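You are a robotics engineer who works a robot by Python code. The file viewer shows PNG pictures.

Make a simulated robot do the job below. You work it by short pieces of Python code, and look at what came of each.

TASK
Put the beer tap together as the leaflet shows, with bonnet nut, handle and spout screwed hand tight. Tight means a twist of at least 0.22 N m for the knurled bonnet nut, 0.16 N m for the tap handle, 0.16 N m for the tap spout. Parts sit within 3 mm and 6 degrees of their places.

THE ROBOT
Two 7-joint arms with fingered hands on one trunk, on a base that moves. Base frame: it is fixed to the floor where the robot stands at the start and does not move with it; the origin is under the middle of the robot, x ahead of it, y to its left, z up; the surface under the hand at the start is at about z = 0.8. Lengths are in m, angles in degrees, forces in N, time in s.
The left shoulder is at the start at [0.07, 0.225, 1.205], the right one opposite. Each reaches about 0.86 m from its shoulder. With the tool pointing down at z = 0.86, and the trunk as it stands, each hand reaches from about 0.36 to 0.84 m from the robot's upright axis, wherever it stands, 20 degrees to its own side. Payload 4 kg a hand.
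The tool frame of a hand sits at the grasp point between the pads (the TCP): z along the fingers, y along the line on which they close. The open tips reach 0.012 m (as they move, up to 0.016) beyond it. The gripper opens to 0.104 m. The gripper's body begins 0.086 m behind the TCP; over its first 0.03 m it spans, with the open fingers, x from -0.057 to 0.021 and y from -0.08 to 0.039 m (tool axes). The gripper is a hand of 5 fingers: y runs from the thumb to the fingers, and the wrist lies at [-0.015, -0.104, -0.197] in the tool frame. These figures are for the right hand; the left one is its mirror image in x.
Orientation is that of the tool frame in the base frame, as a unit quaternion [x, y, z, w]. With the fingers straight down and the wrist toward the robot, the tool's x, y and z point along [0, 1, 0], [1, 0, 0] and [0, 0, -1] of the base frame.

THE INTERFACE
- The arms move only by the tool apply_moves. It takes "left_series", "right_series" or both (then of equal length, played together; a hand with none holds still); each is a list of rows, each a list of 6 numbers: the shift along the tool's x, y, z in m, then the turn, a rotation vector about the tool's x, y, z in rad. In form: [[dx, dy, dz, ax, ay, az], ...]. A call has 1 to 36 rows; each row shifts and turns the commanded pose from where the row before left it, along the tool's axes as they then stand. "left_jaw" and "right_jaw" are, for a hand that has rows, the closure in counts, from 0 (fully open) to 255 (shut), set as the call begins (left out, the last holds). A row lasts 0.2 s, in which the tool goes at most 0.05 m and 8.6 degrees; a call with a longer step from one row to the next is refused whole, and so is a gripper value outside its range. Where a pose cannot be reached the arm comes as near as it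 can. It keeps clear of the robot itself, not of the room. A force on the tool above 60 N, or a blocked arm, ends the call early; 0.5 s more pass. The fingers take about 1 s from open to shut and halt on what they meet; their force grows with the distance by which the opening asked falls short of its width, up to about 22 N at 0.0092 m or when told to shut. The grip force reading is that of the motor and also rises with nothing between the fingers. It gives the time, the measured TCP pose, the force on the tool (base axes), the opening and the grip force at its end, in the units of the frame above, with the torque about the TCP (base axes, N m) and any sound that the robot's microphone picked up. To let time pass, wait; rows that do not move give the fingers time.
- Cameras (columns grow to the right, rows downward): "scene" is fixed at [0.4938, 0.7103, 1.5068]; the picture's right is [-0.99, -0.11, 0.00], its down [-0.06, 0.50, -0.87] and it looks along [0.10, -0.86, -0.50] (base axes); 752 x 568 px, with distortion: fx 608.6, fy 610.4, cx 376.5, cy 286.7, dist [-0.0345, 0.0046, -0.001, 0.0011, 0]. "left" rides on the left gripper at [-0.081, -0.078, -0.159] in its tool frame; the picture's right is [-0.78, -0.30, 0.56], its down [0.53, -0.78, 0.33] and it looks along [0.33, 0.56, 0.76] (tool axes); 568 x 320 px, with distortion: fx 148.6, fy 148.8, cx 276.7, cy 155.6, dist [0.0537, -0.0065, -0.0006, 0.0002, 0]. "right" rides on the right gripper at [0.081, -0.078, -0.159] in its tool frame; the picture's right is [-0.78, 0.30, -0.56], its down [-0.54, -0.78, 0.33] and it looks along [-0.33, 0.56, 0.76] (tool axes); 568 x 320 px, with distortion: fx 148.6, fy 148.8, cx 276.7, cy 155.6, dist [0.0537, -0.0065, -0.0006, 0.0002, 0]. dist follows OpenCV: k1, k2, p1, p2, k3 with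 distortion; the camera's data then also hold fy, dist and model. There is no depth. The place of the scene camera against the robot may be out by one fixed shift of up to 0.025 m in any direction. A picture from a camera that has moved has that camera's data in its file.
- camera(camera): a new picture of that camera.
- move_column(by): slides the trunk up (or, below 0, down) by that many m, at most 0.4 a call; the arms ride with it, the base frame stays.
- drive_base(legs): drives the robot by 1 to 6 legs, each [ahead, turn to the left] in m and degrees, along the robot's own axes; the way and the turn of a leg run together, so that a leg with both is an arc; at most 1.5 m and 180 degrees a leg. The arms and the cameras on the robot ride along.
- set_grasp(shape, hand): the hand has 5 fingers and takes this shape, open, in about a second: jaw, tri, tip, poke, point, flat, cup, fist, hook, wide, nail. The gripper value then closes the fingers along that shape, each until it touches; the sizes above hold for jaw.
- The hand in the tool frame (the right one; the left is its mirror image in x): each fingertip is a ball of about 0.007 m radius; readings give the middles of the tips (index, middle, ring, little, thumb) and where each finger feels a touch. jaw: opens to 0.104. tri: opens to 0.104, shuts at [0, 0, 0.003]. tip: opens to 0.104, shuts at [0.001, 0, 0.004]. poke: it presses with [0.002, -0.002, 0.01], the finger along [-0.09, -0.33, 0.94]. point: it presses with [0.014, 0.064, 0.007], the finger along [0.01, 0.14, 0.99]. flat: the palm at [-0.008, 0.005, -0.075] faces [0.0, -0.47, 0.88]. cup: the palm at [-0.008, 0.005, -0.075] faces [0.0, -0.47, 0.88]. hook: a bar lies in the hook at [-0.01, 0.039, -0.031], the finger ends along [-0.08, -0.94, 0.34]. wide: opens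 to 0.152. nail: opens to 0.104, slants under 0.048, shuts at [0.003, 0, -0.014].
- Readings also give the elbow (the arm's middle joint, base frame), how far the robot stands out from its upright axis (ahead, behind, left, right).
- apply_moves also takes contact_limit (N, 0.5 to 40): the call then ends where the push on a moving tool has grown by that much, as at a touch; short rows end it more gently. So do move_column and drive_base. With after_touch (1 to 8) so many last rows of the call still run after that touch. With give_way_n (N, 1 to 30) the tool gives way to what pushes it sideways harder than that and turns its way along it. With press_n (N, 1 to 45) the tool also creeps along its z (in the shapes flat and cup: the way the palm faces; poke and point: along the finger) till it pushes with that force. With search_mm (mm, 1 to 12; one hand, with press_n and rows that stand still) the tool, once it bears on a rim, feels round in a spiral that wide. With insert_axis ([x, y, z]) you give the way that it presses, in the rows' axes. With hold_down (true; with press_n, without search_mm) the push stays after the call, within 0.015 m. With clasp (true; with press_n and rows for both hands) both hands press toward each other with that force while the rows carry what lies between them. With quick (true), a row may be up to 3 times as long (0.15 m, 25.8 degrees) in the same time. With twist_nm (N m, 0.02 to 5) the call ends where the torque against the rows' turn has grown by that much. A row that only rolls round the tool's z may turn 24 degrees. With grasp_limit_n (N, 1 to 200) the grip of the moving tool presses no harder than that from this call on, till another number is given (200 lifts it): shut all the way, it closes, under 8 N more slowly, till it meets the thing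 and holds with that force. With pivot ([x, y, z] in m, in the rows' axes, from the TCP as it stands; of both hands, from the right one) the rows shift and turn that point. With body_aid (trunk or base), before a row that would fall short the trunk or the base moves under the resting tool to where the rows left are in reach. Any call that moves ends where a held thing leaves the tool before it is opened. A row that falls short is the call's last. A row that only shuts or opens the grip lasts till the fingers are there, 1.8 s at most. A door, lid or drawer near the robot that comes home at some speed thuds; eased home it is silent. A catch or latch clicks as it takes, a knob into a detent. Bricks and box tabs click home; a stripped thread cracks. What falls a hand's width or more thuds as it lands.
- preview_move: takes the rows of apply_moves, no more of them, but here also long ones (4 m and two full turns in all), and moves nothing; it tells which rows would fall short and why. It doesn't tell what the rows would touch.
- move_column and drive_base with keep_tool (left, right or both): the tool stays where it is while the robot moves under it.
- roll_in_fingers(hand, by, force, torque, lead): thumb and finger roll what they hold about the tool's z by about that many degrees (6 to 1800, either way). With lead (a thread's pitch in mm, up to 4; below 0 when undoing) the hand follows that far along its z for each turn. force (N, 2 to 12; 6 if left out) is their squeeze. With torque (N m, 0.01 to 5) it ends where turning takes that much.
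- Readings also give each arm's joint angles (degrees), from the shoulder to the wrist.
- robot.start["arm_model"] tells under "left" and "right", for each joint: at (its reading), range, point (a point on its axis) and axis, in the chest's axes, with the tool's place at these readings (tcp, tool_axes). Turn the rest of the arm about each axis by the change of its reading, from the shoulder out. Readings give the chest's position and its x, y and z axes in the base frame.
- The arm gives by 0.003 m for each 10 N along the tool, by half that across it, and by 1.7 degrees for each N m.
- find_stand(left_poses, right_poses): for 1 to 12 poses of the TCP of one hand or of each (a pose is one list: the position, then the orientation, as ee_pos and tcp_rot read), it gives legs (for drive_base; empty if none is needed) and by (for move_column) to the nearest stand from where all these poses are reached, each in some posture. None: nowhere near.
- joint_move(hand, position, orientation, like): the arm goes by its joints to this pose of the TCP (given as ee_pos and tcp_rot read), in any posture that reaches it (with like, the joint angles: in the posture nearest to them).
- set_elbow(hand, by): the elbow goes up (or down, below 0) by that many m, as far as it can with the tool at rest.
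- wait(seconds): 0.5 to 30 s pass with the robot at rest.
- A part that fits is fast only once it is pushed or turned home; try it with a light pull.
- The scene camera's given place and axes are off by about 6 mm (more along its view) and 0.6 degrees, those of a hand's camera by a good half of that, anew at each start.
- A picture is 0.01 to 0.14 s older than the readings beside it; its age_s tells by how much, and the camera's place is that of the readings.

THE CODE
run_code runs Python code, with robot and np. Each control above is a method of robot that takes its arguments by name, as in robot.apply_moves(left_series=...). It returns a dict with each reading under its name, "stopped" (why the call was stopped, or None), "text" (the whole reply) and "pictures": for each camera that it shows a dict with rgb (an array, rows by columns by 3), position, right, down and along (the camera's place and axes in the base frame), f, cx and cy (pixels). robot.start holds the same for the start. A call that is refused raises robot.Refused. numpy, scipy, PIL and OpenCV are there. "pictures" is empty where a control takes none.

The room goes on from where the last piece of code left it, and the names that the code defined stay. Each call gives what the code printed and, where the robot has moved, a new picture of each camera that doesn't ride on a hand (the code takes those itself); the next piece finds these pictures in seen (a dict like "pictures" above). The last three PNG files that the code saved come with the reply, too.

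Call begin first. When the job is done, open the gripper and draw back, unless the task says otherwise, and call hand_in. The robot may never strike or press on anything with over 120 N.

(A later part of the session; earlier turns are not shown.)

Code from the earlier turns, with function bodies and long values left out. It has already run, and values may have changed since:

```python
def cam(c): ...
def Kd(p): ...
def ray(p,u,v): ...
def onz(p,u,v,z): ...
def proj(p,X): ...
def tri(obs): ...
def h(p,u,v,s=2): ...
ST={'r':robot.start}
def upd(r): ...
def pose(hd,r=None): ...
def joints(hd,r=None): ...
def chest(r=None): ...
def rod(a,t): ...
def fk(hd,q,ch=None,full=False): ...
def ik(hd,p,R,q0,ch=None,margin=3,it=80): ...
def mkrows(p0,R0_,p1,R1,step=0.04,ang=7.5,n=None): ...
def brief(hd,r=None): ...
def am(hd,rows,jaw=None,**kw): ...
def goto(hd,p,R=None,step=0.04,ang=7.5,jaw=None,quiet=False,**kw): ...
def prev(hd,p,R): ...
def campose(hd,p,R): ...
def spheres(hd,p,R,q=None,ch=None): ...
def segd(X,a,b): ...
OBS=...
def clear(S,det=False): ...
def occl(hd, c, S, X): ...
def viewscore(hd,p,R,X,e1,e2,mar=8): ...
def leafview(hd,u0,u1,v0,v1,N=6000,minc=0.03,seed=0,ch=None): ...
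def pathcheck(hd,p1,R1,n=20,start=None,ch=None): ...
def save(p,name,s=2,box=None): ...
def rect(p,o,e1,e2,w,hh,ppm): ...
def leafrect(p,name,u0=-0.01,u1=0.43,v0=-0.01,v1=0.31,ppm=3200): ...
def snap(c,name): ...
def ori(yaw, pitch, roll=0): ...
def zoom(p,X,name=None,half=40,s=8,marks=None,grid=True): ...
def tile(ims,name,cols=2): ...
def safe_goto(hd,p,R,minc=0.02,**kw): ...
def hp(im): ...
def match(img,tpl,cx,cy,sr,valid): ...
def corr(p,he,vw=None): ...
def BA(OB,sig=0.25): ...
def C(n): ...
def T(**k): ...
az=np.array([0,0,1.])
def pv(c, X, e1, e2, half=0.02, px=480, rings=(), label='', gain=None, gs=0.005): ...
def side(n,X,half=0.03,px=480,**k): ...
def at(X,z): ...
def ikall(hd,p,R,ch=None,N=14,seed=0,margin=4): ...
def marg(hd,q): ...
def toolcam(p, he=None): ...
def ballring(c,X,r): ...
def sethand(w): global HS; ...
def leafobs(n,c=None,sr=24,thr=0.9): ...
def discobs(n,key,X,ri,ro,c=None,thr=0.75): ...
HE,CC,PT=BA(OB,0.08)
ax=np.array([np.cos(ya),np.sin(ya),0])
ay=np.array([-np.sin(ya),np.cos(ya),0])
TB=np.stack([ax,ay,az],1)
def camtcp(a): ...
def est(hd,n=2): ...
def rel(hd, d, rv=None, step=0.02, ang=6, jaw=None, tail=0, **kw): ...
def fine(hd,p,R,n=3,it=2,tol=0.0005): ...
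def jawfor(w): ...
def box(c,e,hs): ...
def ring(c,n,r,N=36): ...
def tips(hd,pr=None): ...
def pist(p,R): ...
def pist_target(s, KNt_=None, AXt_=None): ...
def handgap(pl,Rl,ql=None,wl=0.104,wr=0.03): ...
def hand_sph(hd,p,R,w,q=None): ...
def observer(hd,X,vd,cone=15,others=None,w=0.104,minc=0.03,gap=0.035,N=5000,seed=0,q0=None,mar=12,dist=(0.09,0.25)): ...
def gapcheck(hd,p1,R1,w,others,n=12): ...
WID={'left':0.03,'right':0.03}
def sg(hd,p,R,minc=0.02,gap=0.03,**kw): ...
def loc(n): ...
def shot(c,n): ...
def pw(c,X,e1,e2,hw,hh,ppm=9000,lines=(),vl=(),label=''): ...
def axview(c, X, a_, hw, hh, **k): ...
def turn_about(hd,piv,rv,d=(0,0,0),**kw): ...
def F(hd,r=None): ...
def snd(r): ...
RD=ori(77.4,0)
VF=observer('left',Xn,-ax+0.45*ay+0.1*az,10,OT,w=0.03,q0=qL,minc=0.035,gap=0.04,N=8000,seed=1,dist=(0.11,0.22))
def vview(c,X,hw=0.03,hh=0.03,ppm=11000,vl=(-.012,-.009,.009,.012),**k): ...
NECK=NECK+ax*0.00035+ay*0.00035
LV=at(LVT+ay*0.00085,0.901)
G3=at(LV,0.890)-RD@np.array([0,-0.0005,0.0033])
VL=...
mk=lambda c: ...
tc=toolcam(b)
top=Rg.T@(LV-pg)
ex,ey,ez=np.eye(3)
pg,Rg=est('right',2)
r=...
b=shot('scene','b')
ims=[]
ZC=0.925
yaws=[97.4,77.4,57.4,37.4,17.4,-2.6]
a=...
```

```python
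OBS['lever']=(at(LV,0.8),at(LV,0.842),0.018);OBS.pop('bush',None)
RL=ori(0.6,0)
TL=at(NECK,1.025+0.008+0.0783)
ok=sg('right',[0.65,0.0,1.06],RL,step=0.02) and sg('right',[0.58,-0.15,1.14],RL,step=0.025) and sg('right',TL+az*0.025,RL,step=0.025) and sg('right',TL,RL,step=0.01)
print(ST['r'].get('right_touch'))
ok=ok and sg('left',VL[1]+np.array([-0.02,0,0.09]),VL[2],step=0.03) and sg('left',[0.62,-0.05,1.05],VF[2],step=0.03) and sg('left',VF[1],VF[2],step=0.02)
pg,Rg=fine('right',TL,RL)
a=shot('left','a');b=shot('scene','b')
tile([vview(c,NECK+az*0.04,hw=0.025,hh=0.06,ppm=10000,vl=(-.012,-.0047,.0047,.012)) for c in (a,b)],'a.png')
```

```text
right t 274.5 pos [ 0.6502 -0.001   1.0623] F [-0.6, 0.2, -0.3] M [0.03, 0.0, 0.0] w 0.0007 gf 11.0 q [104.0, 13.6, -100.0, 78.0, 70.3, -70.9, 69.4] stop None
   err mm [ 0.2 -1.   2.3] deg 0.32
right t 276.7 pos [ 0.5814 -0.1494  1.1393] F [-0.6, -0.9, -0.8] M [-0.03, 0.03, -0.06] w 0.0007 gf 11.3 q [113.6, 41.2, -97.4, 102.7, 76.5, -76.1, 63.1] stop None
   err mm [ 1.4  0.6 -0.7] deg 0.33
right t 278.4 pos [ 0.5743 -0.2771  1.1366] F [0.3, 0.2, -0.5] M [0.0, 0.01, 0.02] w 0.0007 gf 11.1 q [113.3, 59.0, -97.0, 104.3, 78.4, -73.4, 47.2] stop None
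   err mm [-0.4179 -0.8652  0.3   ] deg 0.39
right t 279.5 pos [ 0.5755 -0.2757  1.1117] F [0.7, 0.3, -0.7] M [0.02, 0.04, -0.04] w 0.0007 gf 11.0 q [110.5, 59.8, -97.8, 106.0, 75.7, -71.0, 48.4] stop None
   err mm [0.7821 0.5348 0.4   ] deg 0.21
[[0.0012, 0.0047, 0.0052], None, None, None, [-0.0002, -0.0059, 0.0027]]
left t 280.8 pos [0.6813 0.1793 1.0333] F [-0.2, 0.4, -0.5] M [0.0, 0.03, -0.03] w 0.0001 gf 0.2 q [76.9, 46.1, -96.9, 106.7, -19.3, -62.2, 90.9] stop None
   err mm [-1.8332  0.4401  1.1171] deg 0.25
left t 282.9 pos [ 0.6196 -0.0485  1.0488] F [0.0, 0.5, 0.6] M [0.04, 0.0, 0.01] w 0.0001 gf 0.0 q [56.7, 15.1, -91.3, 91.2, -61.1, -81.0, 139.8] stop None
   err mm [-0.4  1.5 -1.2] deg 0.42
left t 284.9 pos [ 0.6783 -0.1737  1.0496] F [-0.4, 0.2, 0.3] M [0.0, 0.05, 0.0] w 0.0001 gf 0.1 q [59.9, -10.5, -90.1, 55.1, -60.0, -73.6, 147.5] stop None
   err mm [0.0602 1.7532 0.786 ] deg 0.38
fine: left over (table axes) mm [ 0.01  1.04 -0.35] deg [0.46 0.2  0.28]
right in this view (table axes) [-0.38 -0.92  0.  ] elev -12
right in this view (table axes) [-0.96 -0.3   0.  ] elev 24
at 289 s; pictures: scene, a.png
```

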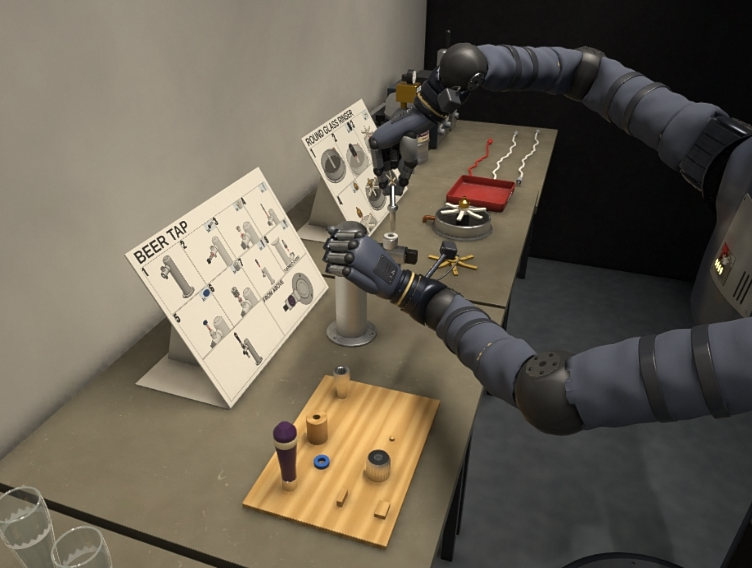

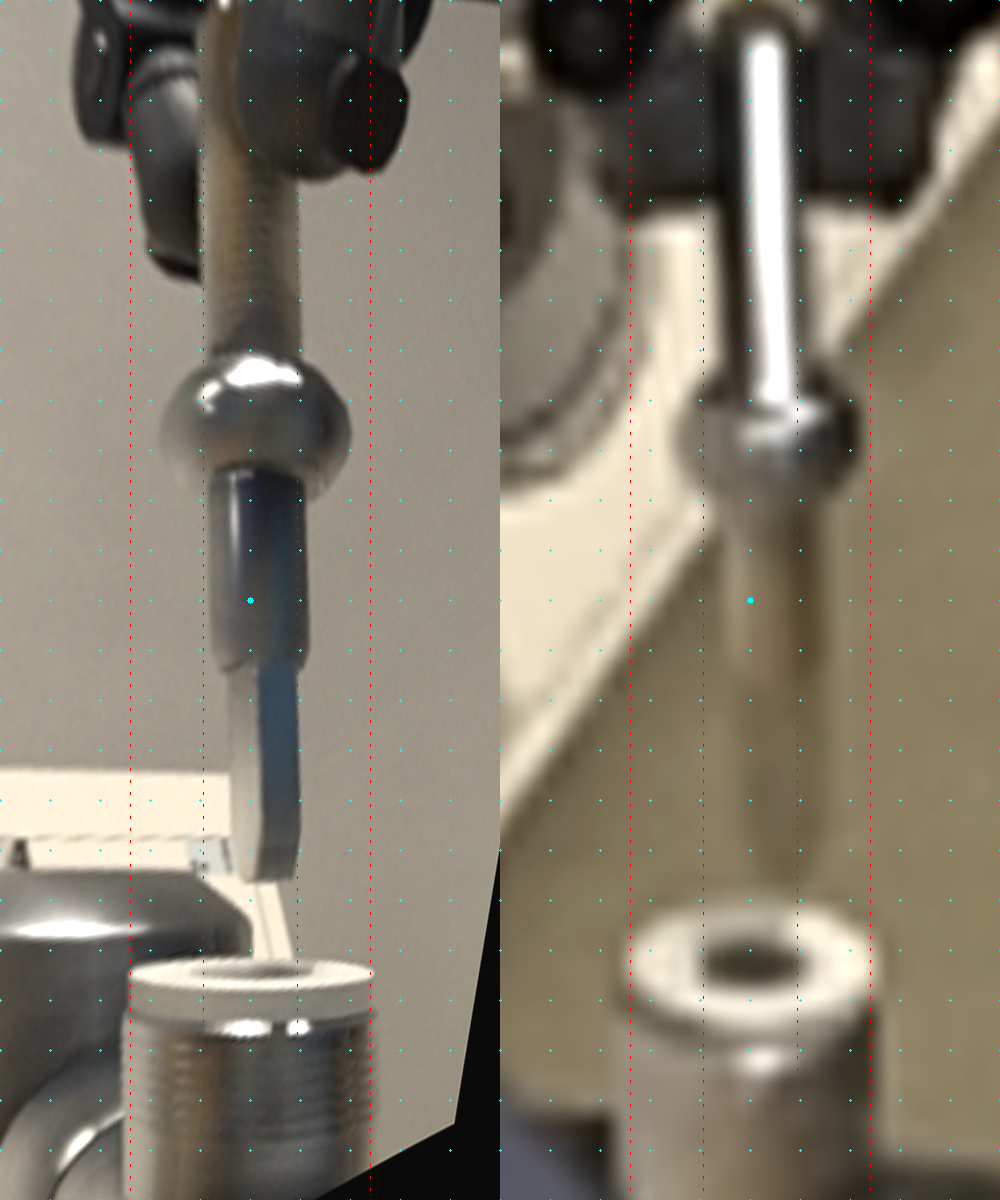

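```python
def rightv(c,X):
    d=X-c['position'];d[2]=0;d/=np.linalg.norm(d);return np.cross(d,az)
def axis_fix(hd,X,meas,zpiv,dz=0,go=True):
    # meas: [(cam,(z1,off1 mm),(z2,off2 mm))...] offsets of the held part's axis from the target's axis
    A=np.array([rightv(m[0],X)[:2] for m in meas]);sl=np.array([(m[2][1]-m[1][1])*1e-3/(m[2][0]-m[1][0]) for m in meas])
    of=np.array([m[1][1]*1e-3+s*(zpiv-m[1][0]) for m,s in zip(meas,sl)])
    t=np.linalg.lstsq(A,sl,rcond=None)[0];o=np.linalg.lstsq(A,of,rcond=None)[0]
    u=np.r_[t,1];u/=np.linalg.norm(u);rv=np.cross(u,az);o3=np.r_[o,0]
    print('offset mm',(TB.T@o3*1e3).round(2),'lean of the top deg',np.degrees(TB.T@np.r_[t,0]).round(2))
    if go: turn_about(hd,at(X,zpiv)+o3,rv,d=-o3+az*dz,step=0.004,tail=1)
zpx=lambda y,zc,hh,ppm:zc+hh-y/ppm
Z=lambda y:zpx(y,NECK[2]+0.04,0.06,10000)
axis_fix('right',NECK,[(a,(Z(200),-0.05),(Z(820),1.5)),(b,(Z(50),0.5),(Z(800),3.0))],1.033,dz=-0.004)
a=shot('left','a');b=shot('scene','b')
tile([vview(c,NECK+az*0.04,hw=0.025,hh=0.06,ppm=10000,vl=(-.012,-.0047,.0047,.012)) for c in (a,b)],'a.png')
```

```text
offset mm [-3.32 -0.44  0.  ] lean of the top deg [1.74 0.83 0.  ]
right in this view (table axes) [-0.38 -0.92  0.  ] elev -12
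right in this view (table axes) [-0.96 -0.3   0.  ] elev 24
at 290 s; pictures: scene, a.png
```

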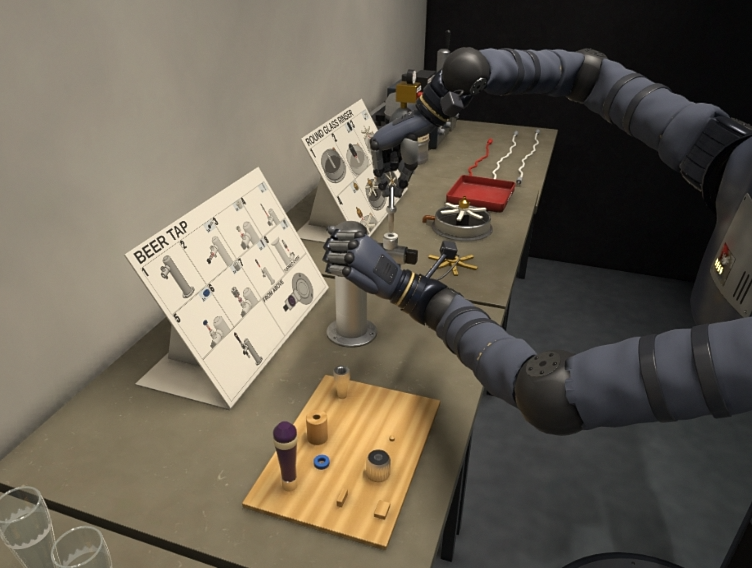

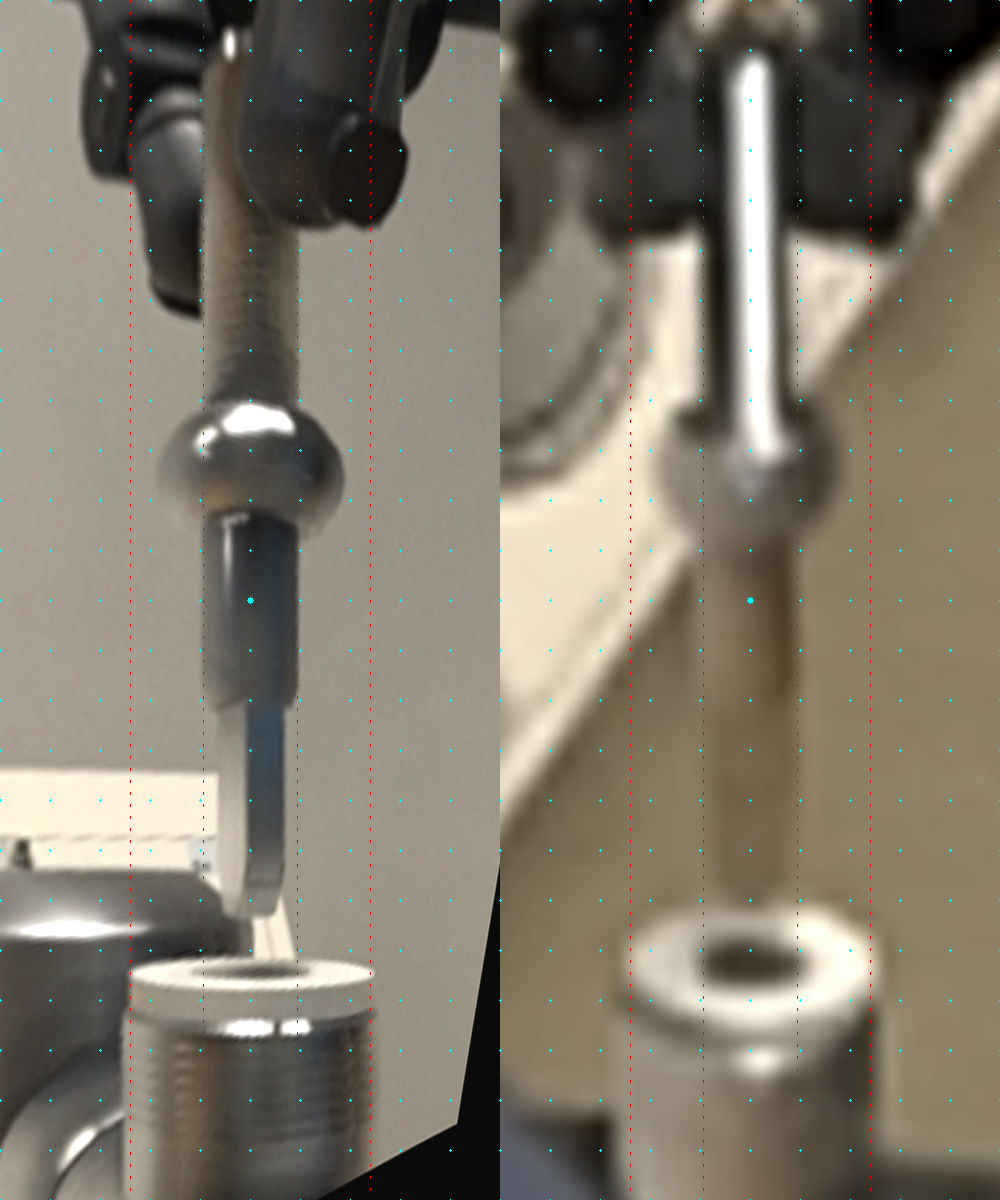

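```python
ims=[]
for d,st in [(0.018,0.003),(0.012,0.002),(0.008,0.001),(0.012,0.001)]:
    r=rel('right',-az*d,step=st,contact_limit=3);brief('right');print(F('right'),snd(r))
    a=shot('left','a');ims.append(vview(a,NECK+az*0.025,hw=0.02,hh=0.04,ppm=9000,vl=(-.012,-.0047,.0047,.012)))
    if r['stopped']: break
tile(ims,'a.png',4)
```

```text
right t 291.6 pos [ 0.5756 -0.2787  1.0904] F [-0.7, -0.2, -0.8] M [-0.02, 0.04, 0.01] w 0.0002 gf 5.2 q [108.0, 61.2, -98.4, 108.0, 71.4, -68.1, 50.9] stop None
[-0.64 -0.35 -0.8 ] []
right in this view (table axes) [-0.38 -0.92  0.  ] elev -5
right t 293.4 pos [ 0.5752 -0.2774  1.078 ] F [-0.7, 0.1, -0.7] M [-0.03, -0.03, -0.01] w 0.0003 gf 9.6 q [108.0, 61.4, -100.6, 108.7, 70.2, -66.3, 52.2] stop None
[-0.7  -0.06 -0.7 ] []
right in this view (table axes) [-0.38 -0.92  0.  ] elev -5
right t 295.7 pos [ 0.5745 -0.2775  1.0699] F [0.8, 0.4, 0.4] M [-0.01, -0.03, 0.02] w 0.0002 gf 11.2 q [107.1, 61.6, -100.8, 109.0, 69.2, -65.6, 52.6] stop None
[0.69 0.56 0.4 ] []
right in this view (table axes) [-0.38 -0.92  0.  ] elev -5
right t 298.4 pos [ 0.5757 -0.2776  1.0638] F [0.4, 0.7, 0.4] M [-0.01, 0.03, -0.02] w 0.0002 gf 10.9 q [106.2, 61.5, -100.9, 108.9, 68.4, -65.0, 53.1] stop stopped in row 11 (right hand): the force on the tool changed by as much as was asked; the commanded pose now lies on the row's line, as far along as the tool got
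[0.24 0.77 0.4 ] ["stopped in row 11 (right hand): the force on the tool changed by as much as was asked; the commanded pose now lies on the row's line, as far along as the tool got"]
right in this view (table axes) [-0.38 -0.92  0.  ] elev -5
at 298 s; pictures: scene, a.png
```

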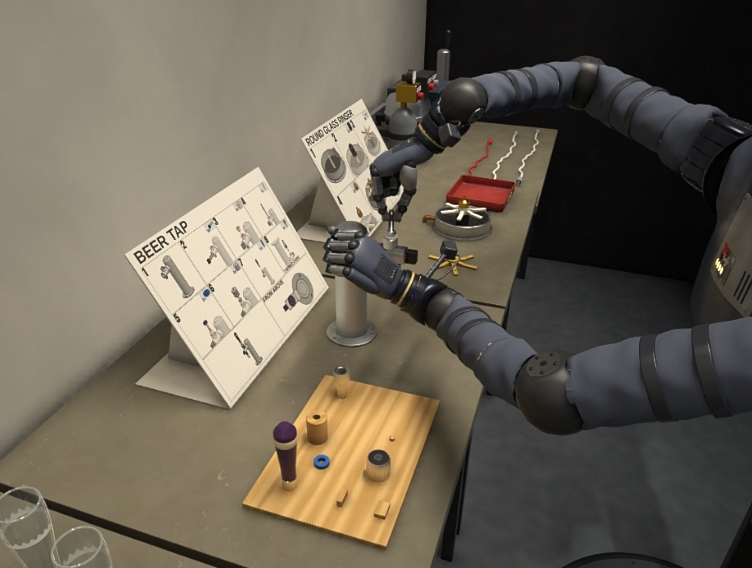

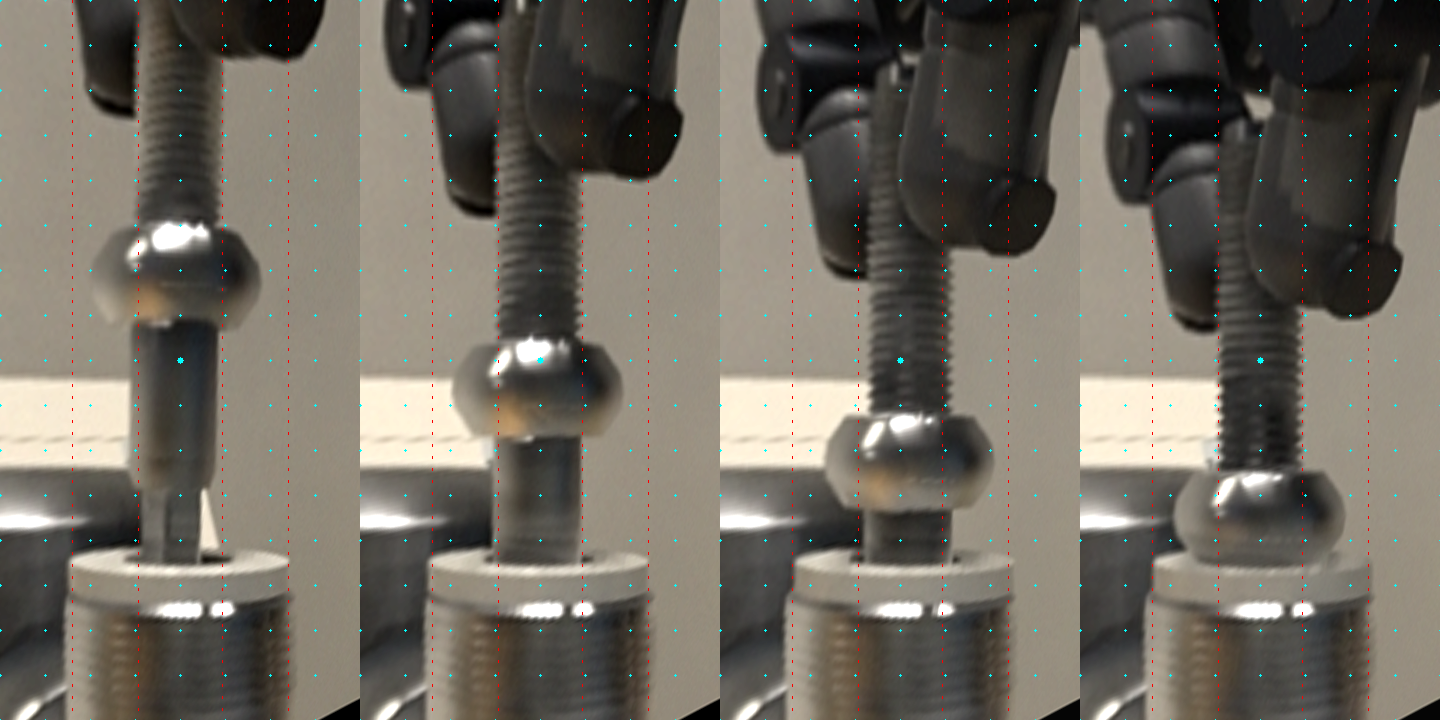

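```python
r=am('right',[[0]*6]*3,jaw=jawfor(0.034));brief('right');WID['right']=0.034
rel('right',az*0.04,step=0.006)
a=shot('left','a');b=shot('scene','b')
i0=[vview(c,NECK+az*0.025,hw=0.02,hh=0.04,ppm=9000,vl=(-.012,-.0047,.0047,.012)) for c in (a,b)]
tile(i0,'b.png')
OBS['stem']=(at(NECK,1.02),at(NECK,1.07),0.006)
sg('left',VF[1]+np.array([-0.05,0.04,0.07]),VF[2],step=0.02)
ims=[]
for y_ in [0,60,-30]:
    sg('right',at(NECK,1.11),ori(y_,0),quiet=True,minc=0.015)
    p,R=est('right',1);a=shot('left','a');d=a['position']-p;print('cam in tool',R.T@d)
    e=R[:,1] if abs((R.T@d)[0])>abs((R.T@d)[1]) else R[:,0]
    ims.append(pw(a,p-R[:,2]*0.04,e,-R[:,2],0.07,0.06,5000,label='yaw %d right=%s'%(y_,'y' if e is R[:,1] or np.allclose(e,R[:,1]) else 'x')))
tile(ims,'a.png',2)
```

```text
right t 300.1 pos [ 0.5757 -0.279   1.0636] F [-0.3, -0.4, 0.8] M [-0.02, 0.01, 0.02] w 0.0351 gf 0.1 q [106.2, 61.5, -100.9, 108.9, 68.4, -65.0, 53.1] stop None
right in this view (table axes) [-0.38 -0.92  0.  ] elev -5
right in this view (table axes) [-0.96 -0.3   0.  ] elev 24
left t 303.3 pos [ 0.627  -0.1348  1.119 ] F [0.4, 0.2, -0.9] M [0.0, -0.01, -0.01] w 0.0001 gf 0.0 q [61.7, 1.8, -86.1, 84.7, -55.0, -79.3, 130.0] stop None
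   err mm [-1.2398  0.6532  0.186 ] deg 0.41
cam in tool [ 0.1036 -0.1398  0.001 ]
cam in tool [0.1724 0.0181 0.0016]
cam in tool [ 0.0166 -0.1712  0.0029]
at 309 s; pictures: scene, b.png, a.png
```

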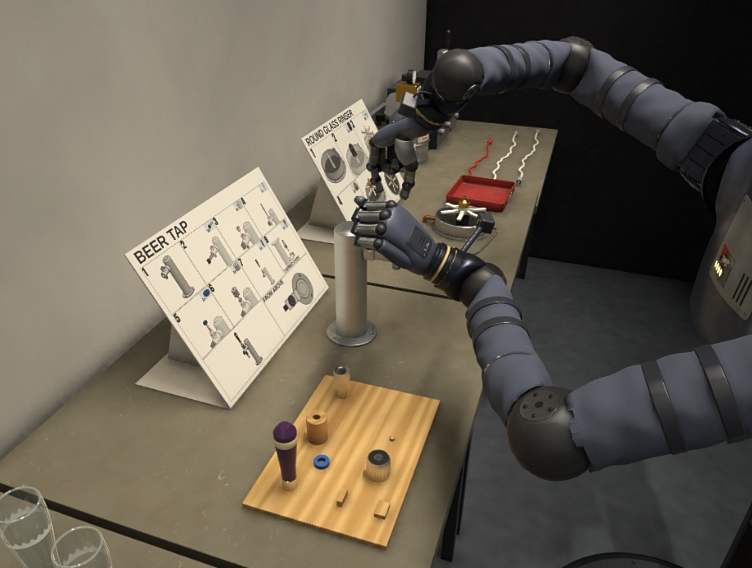

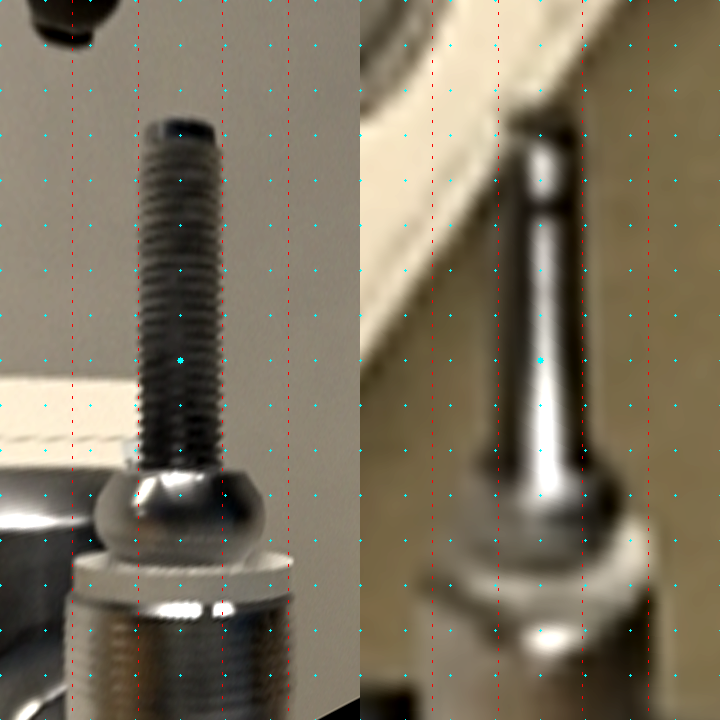

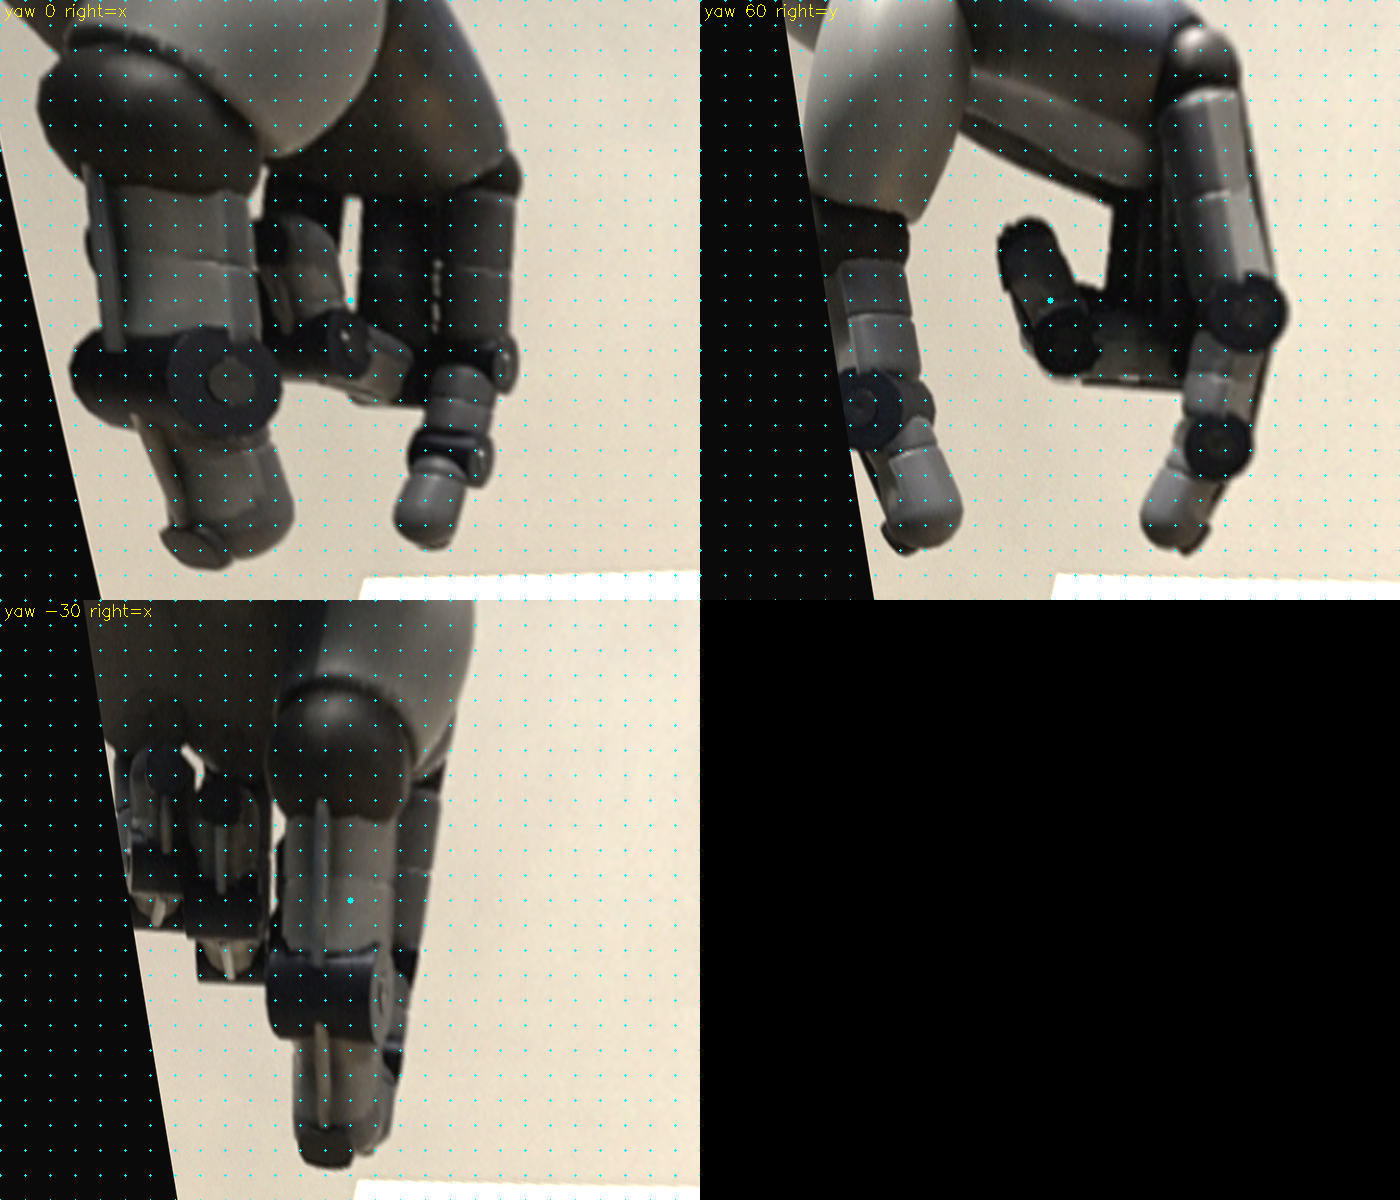

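```python
SHAPE={'left':'fist','right':'tri'}
def finehand(w,shape='tri'):
    y=w/2+0.007;k=(w-0.035)/2;L=[]
    def chain(P,n=4):
        P=np.array(P,float)
        for a_,b_ in zip(P[:-1],P[1:]):
            for t in np.linspace(0,1,n): L.append(a_+(b_-a_)*t)
    xi=0.009 if shape=='tri' else 0.0
    chain([[xi,y,.004,.007],[xi*.7+.003,.033+k*.85,-.011,.008],[.009+xi*.2,.039+k*.55,-.037,.009],[.013,.03,-.088,.01]])
    if shape=='tri': chain([[-.009,y,.004,.007],[-.009,.034+k*.85,-.011,.008],[-.009,.041+k*.55,-.037,.009],[-.008,.032,-.088,.01]])
    else: chain([[-.009,-.004,-.048,.007],[-.009,.003,-.031,.008],[-.009,.033,-.03,.009],[-.008,.032,-.088,.01]])
    chain([[-.025,-.007,-.055,.007],[-.026,.003,-.033,.008],[-.027,.032,-.03,.009],[-.028,.03,-.085,.01]])
    chain([[-.037,-.008,-.062,.007],[-.04,.003,-.043,.008],[-.043,.027,-.041,.009],[-.046,.022,-.085,.011]])
    chain([[0,-y,.003,.0075],[0,-.036-k*.8,-.018,.011],[0,-.032-k*.4,-.055,.011],[0.002,-.033,-.08,.019],[-.005,-.04,-.11,.025]])
    chain([[0,.012,-.1,.023],[-.035,.008,-.1,.023]]);chain([[-.015,-.02,-.118,.035],[-.015,-.07,-.155,.04],[-.015,-.12,-.21,.05]])
    L.append([0.088,-0.085,-0.168,0.028]);chain([[0.088,-0.085,-0.168,0.012],[0.03,-0.1,-0.19,0.012]])
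    return np.array(L)
def fsph(hd,p,R,w,shape='tri'):
    H=finehand(w,shape)
    if hd=='left': H[:,0]*=-1
    return np.c_[H[:,:3]@R.T+p,H[:,3]]
def cyl(S,c,r,z0,z1):
    dr=np.hypot(S[:,0]-c[0],S[:,1]-c[1])-r;dz=np.maximum(S[:,2]-z1,z0-S[:,2])
    return (np.where((dr<0)&(dz<0),np.maximum(dr,dz),np.hypot(np.maximum(dr,0),np.maximum(dz,0)))-S[:,3]).min()
BL=T(L1=(423.2,174.8),L2=(419,121.4),S1=(321.2,460.4));NU=T(L2=(478,134.6),L3=(355.3,238.5),S1=(377.8,456.8))
SP=T(R5=(21,78.7),L4=(377.5,129.3),S1=(340.6,369.7));HA=T(L1=(367.5,141.5),S1=(284,424.5),R9=(55.5,24.7))
def boardclear(S):
    return dict(handle=min(cyl(S,HA,0.016,0.875,0.925),cyl(S,HA,0.0135,0.8,0.875)),holder=cyl(S,LV,0.0165,0.8,0.8535),nut=cyl(S,NU,0.0175,0.8,0.843))
for hd in ['right','left']:
    for y_ in range(-120,150,10):
        R=ori(y_,0);p=at(BL,0.823);d=boardclear(fsph(hd,p,R,0.032))
        if min(d.values())>0.002:
            s=ikall(hd,p,R,N=5);print(hd,y_,{k:round(v*1e3,1) for k,v in d.items()},max([round(marg(hd,q)) for q in s]) if s else None)
```

```text
[0.6409 0.064  0.8176] res mm [0.1 0.3 0.3]
[0.5564 0.0713 0.8429] res mm [0.2 0.3 0.1]
[ 0.6358 -0.0911  0.865 ] res mm [0.4 0.4 0.5]
[0.6782 0.1091 0.9251] res mm [0.2 0.4 0.2]
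right 10 {'handle': np.float64(2.6), 'holder': np.float64(2.5), 'nut': np.float64(23.5)} 10
left 140 {'handle': np.float64(20.6), 'holder': np.float64(3.8), 'nut': np.float64(18.6)} None
at 309 s; pictures: none, as the robot has not moved
```

```python
for pitch in [15,25,35]:
    for y_ in range(-30,50,10):
        R=ori(y_,pitch,-90);p=at(BL,0.819)-R@np.array([0,0,0.0035]);S=fsph('right',p,R,0.034,'tip');d=boardclear(S)
        if min(d.values())>0.006:
            s=ikall('right',p,R,N=4);print(pitch,y_,{k:round(float(v)*1e3,1) for k,v in d.items()},max([round(marg('right',q)) for q in s]) if s else None)
tile([vview(C(n),at(BL,0.815),hw=0.02,hh=0.015,ppm=16000,vl=(-.0115,.0115),label=n) for n in ['L8','L2','R13','lv77']],'a.png',2)
```

```text
right in this view (table axes) [ 0.53 -0.85  0.  ] elev 21
right in this view (table axes) [-0.24 -0.97  0.  ] elev 37
right in this view (table axes) [ 0.84 -0.55  0.  ] elev 37
right in this view (table axes) [-0.01 -1.    0.  ] elev 51
at 309 s; pictures: a.png
```

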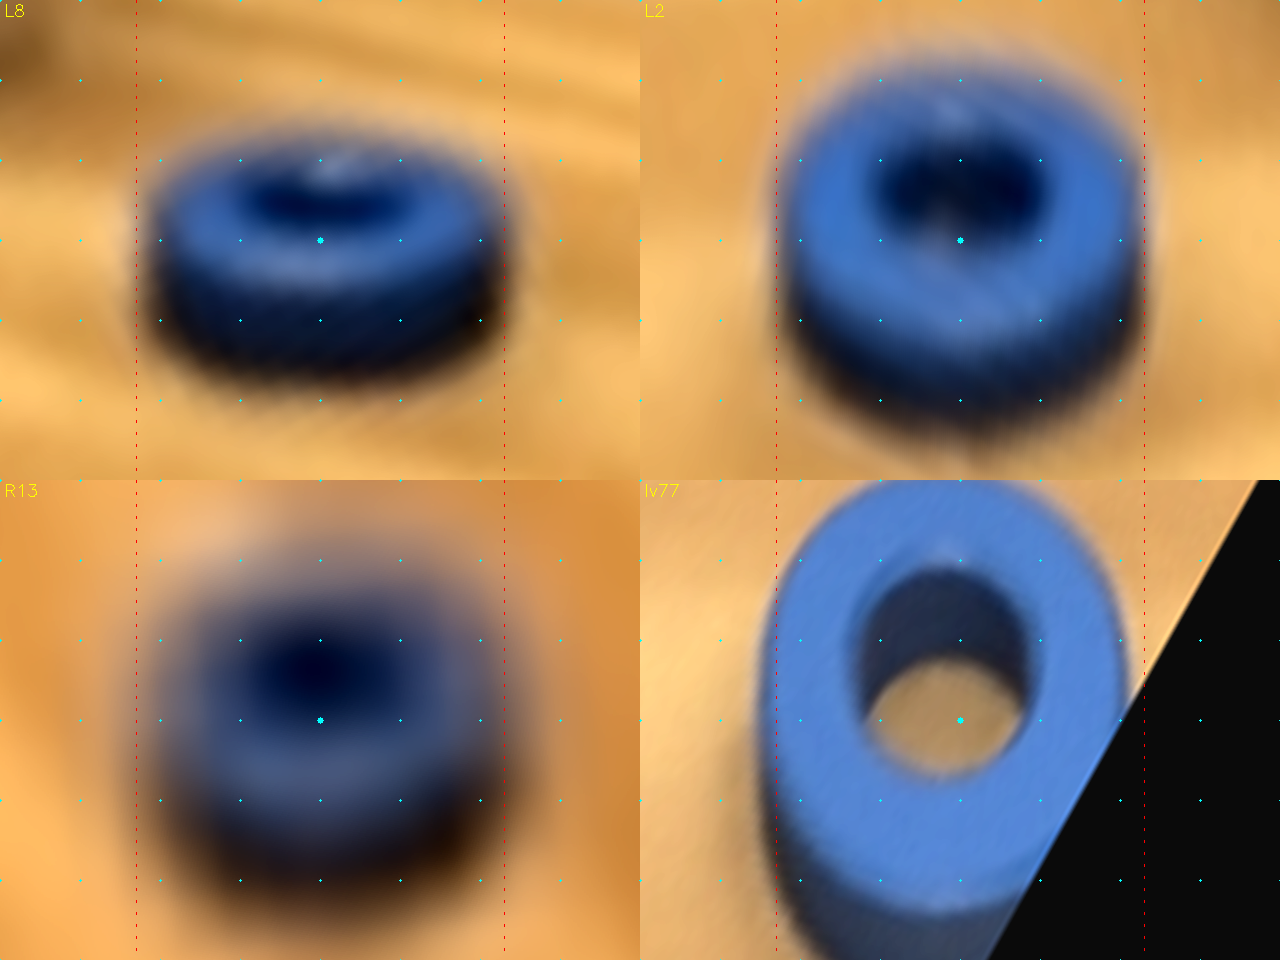

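```python
for hd,roll in [('right',-90),('left',90),('right',90),('left',-90)]:
  for pitch in [10,20,30,40,50,60]:
    best=None
    for y_ in range(-60,70,5):
        R=ori(y_,pitch,roll);p=at(BL,0.819)-R@np.array([0,0,0.0035]);S=fsph(hd,p,R,0.034,'tip');d=boardclear(S);d['board']=(S[S[:,2]>0.8215][:,2]-S[S[:,2]>0.8215][:,3]-0.811).min()+0.008
        if best is None or min(d.values())>best[0]: best=(min(d.values()),y_,d,p,R)
    s=ikall(hd,best[3],best[4],N=5);print(hd,roll,pitch,best[1],{k:round(float(v)*1e3,1) for k,v in best[2].items()},max([round(marg(hd,q)) for q in s]) if s else None)
```

```text
right -90 10 65 {'handle': 7.1, 'holder': 6.8, 'nut': 20.3, 'board': 12.9} None
right -90 20 -40 {'handle': 2.3, 'holder': 22.7, 'nut': 31.8, 'board': 12.6} 7
right -90 30 0 {'handle': 3.7, 'holder': 4.5, 'nut': 33.3, 'board': 12.1} 33
right -90 40 -10 {'handle': 9.2, 'holder': 11.4, 'nut': 25.2, 'board': 11.5} 12
right -90 50 -10 {'handle': 17.6, 'holder': 11.5, 'nut': 12.6, 'board': 12.2} None
right -90 60 -60 {'handle': -1.5, 'holder': 31.3, 'nut': 9.0, 'board': -2.5} 5
left 90 10 65 {'handle': -0.1, 'holder': -0.4, 'nut': 22.4, 'board': 12.9} 18
left 90 20 -30 {'handle': 2.7, 'holder': 3.2, 'nut': 29.7, 'board': 12.6} 36
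left 90 30 -25 {'handle': 8.5, 'holder': 8.1, 'nut': 23.1, 'board': 12.1} 43
left 90 40 -20 {'handle': 13.9, 'holder': 12.4, 'nut': 16.4, 'board': 11.5} 47
left 90 50 -10 {'handle': 18.7, 'holder': 11.5, 'nut': 11.4, 'board': 12.2} 50
left 90 60 -50 {'handle': -1.1, 'holder': 26.8, 'nut': -2.1, 'board': -2.5} 42
right 90 10 -15 {'handle': 7.0, 'holder': 4.6, 'nut': 12.9, 'board': 13.3} None
right 90 20 -10 {'handle': 14.8, 'holder': 6.9, 'nut': 5.6, 'board': 13.2} None
right 90 30 5 {'handle': 23.9, 'holder': 2.1, 'nut': 2.3, 'board': 13.1} None
right 90 40 15 {'handle': 28.0, 'holder': -0.6, 'nut': -1.1, 'board': 12.8} 10
right 90 50 20 {'handle': 30.1, 'holder': -1.3, 'nut': 3.4, 'board': 10.3} 13
right 90 60 -50 {'handle': -1.1, 'holder': 26.8, 'nut': 1.9, 'board': 9.4} None
left -90 10 65 {'handle': 36.4, 'holder': 6.8, 'nut': 21.6, 'board': 13.3} None
left -90 20 -15 {'handle': 10.6, 'holder': 10.9, 'nut': 10.4, 'board': 13.2} 22
left -90 30 -25 {'handle': 9.3, 'holder': 16.7, 'nut': 7.8, 'board': 13.1} 11
left -90 40 -35 {'handle': 6.6, 'holder': 20.8, 'nut': 10.3, 'board': 12.8} 10
left -90 50 -35 {'handle': 7.7, 'holder': 20.9, 'nut': 7.2, 'board': 10.3} 14
left -90 60 -50 {'handle': 2.1, 'holder': 27.2, 'nut': 0.8, 'board': 9.4} 12
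at 309 s; pictures: none, as the robot has not moved
```

```python
RB=ori(-10,40,-90);G4=at(BL+ay*0.0003,0.8195)-RB@np.array([0,-0.0005,0.0035]);apd=-RB[:,2]
print([{k:round(float(v)*1e3,1) for k,v in boardclear(fsph('right',G4+apd*s,RB,0.034,'tip')).items()} for s in(0,0.02,0.04,0.08)])
ok=sg('left',[0.58,0.05,1.10],ori(-10,45),step=0.035) and sg('left',[0.52,0.42,1.0],ori(-10,25),step=0.035)
ok=ok and sg('right',[0.53,-0.2,1.13],ori(20,0),step=0.03) and sg('right',[0.53,-0.08,1.06],ori(-10,25,-90),step=0.03) and sg('right',G4+apd*0.10+az*0.02,RB,step=0.03)
print(prev('right',G4,RB))
```

```text
[{'handle': 8.7, 'holder': 11.9, 'nut': 25.4}, {'handle': 18.9, 'holder': 22.1, 'nut': 30.4}, {'handle': 30.3, 'holder': 33.3, 'nut': 31.3}, {'handle': 56.8, 'holder': 62.9, 'nut': 35.1}]
left t 310.9 pos [0.5824 0.0497 1.1011] F [0.4, 0.4, -0.3] M [-0.01, -0.03, 0.01] w 0.0001 gf 0.1 q [76.4, 37.4, -83.1, 125.4, -0.3, -77.7, 82.8] stop None
   err mm [ 2.4 -0.3  1.1] deg 0.36
left t 313.8 pos [0.5186 0.4219 0.9982] F [-0.6, 0.6, -0.3] M [0.02, 0.0, -0.02] w 0.0001 gf 0.0 q [64.7, 96.0, -80.3, 116.3, 47.4, -16.2, 42.2] stop None
   err mm [-1.4  1.9 -1.8] deg 0.53
right t 315.7 pos [ 0.5302 -0.2001  1.1292] F [0.4, 0.2, 0.6] M [0.03, 0.01, -0.03] w 0.0351 gf 0.0 q [112.6, 57.7, -95.3, 113.0, 84.3, -68.1, 38.8] stop None
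   err mm [ 0.2 -0.1 -0.8] deg 0.12
right t 318.0 pos [ 0.5284 -0.0804  1.061 ] F [0.6, -0.4, 0.4] M [-0.01, -0.02, 0.02] w 0.0351 gf 0.0 q [102.6, 46.4, -97.3, 115.1, 82.2, -47.0, -13.9] stop None
   err mm [-1.6 -0.4  1. ] deg 0.32
right t 320.2 pos [0.5764 0.0762 0.919 ] F [-0.1, 0.6, 0.7] M [0.01, 0.01, -0.02] w 0.0351 gf 0.1 q [80.5, 17.1, -100.9, 97.4, 30.6, -45.7, 13.8] stop None
   err mm [ 0.8759 -0.1705  0.2144] deg 0.42
every row is in reach
right fingertips at the last pose, as now bent (base frame): [[0.645, 0.09, 0.819], [0.613, 0.066, 0.864], [0.621, 0.062, 0.88], [0.625, 0.06, 0.892], [0.636, 0.041, 0.82]]
at 320 s; pictures: scene
```

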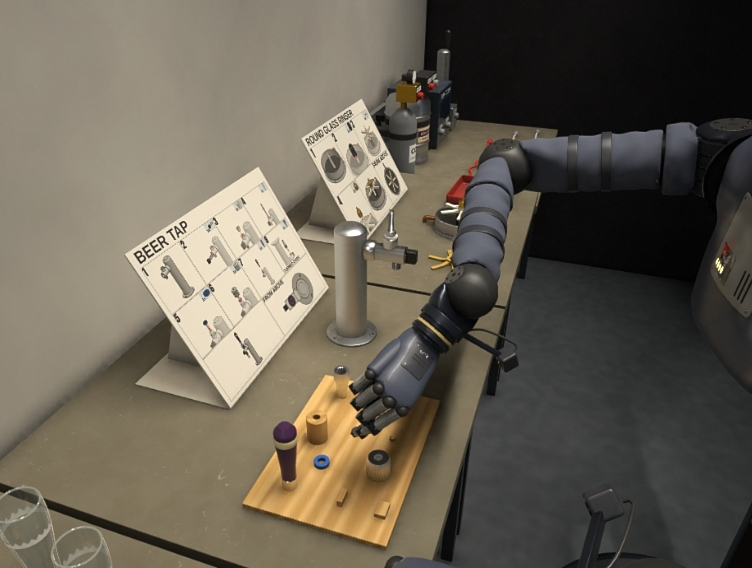

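```python
goto('right',G4+apd*0.06,RB,step=0.012,quiet=True)
r=goto('right',G4+apd*0.018+az*0.003,RB,step=0.006,contact_limit=2.5)
pg,Rg=fine('right',G4+apd*0.018+az*0.003,RB,it=1)
a=shot('right','a');b=shot('scene','b')
mk=lambda c:[ring(BL,az,0.0115),ring(at(HA,0.9),az,0.0155),ring(at(LV,0.853),az,0.016)]+[ballring(c,x,0.007) for x in tips('right',(pg,Rg))[[0,4]]]
tile([zoom(a,BL+az*0.02,half=45,s=8,marks=mk(a)),zoom(b,BL+az*0.04,half=60,s=6,marks=mk(b))],'a.png')
```

```text
right t 323.7 pos [0.6272 0.0682 0.8394] F [-0.4, -0.5, 0.0] M [-0.01, 0.0, -0.01] w 0.0351 gf 0.1 q [74.1, 13.6, -104.2, 80.0, 27.1, -31.9, 11.0] stop None
   err mm [-0.2319  0.9822  0.43  ] deg 0.49
fine: left over (table axes) mm [-0.29  0.96  0.5 ] deg [ 0.31 -0.3   0.29]
a no leaflet
at 326 s; pictures: scene, a.png
```

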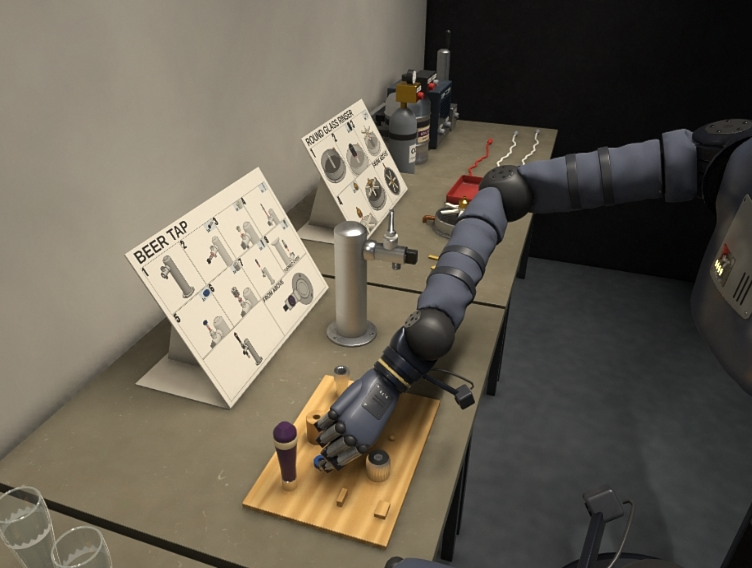

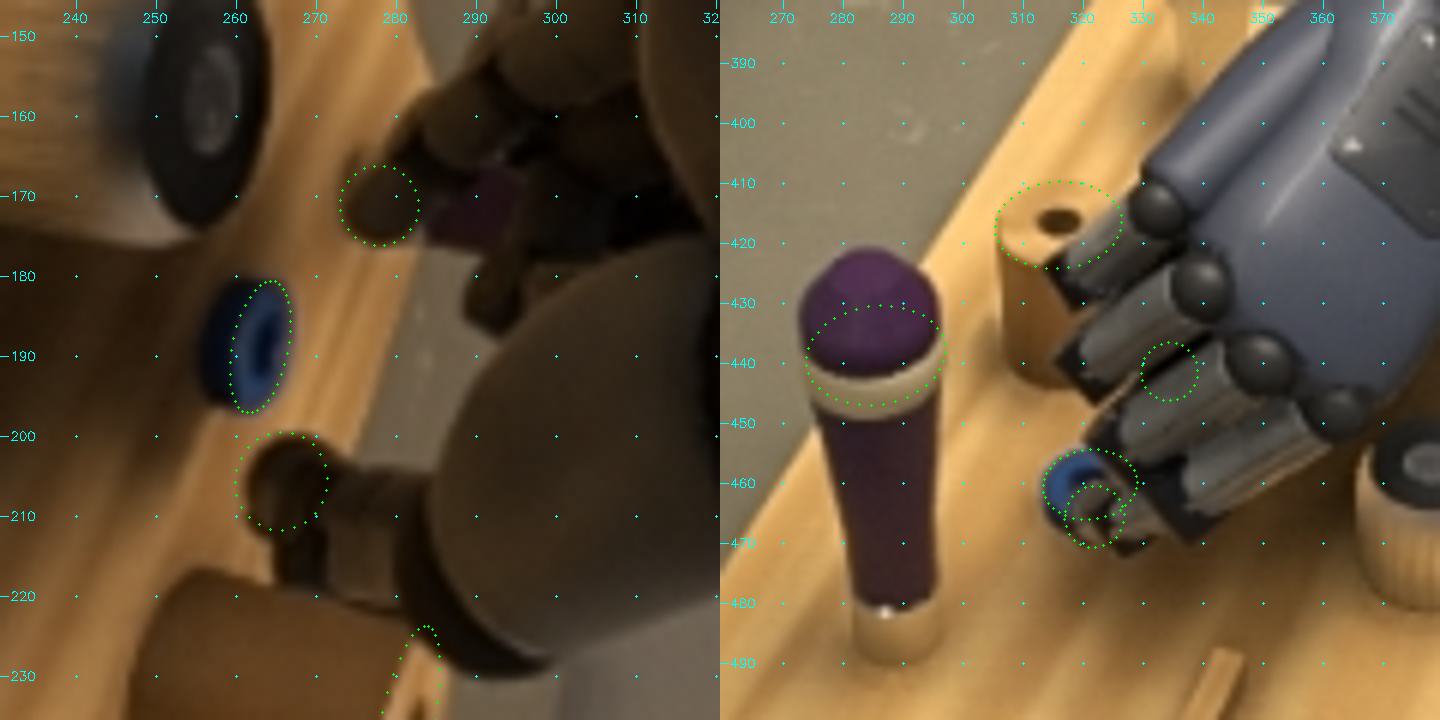

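```python
r=rel('right',G4+az*0.003-pg,step=0.003,contact_limit=2.5);brief('right')
pg,Rg=fine('right',G4+az*0.003,RB,it=1)
r=rel('right',-az*0.007,step=0.0007,contact_limit=2.0);brief('right');print(F('right'),r.get('right_touch'))
pg,Rg=est('right',3);print((tips('right',(pg,Rg))-BL)[[0,4]]@TB*1e3,F('right'))
a=shot('right','a');b=shot('scene','b')
tile([zoom(a,BL+az*0.0,half=30,s=12,marks=mk(a)),zoom(b,BL+az*0.04,half=60,s=6,marks=mk(b))],'a.png')
```

```text
right t 327.9 pos [0.639  0.0662 0.8242] F [0.0, -0.5, -0.2] M [-0.02, 0.01, 0.02] w 0.0351 gf 0.0 q [73.3, 11.8, -105.1, 75.2, 28.6, -29.6, 9.7] stop None
fine: left over (table axes) mm [ 0.72 -0.46 -0.76] deg [0.12 0.21 0.18]
right t 333.1 pos [0.6383 0.0646 0.8208] F [1.0, 0.4, 1.6] M [0.03, -0.01, -0.01] w 0.0354 gf 0.1 q [72.3, 12.0, -104.4, 75.2, 26.6, -29.7, 10.2] stop stopped in row 10 (right hand): the force on the tool changed by as much as was asked; the commanded pose now lies on the row's line, as far along as the tool got
[0.89 0.61 1.6 ] [[0.0025, 0.0269, 0.0122], None, None, None, None]
[[ -1.1636  25.5534  -0.4687]
 [  0.3637 -24.728   -0.8866]] [0.34 0.12 1.59]
a no leaflet
at 334 s; pictures: scene, a.png
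```

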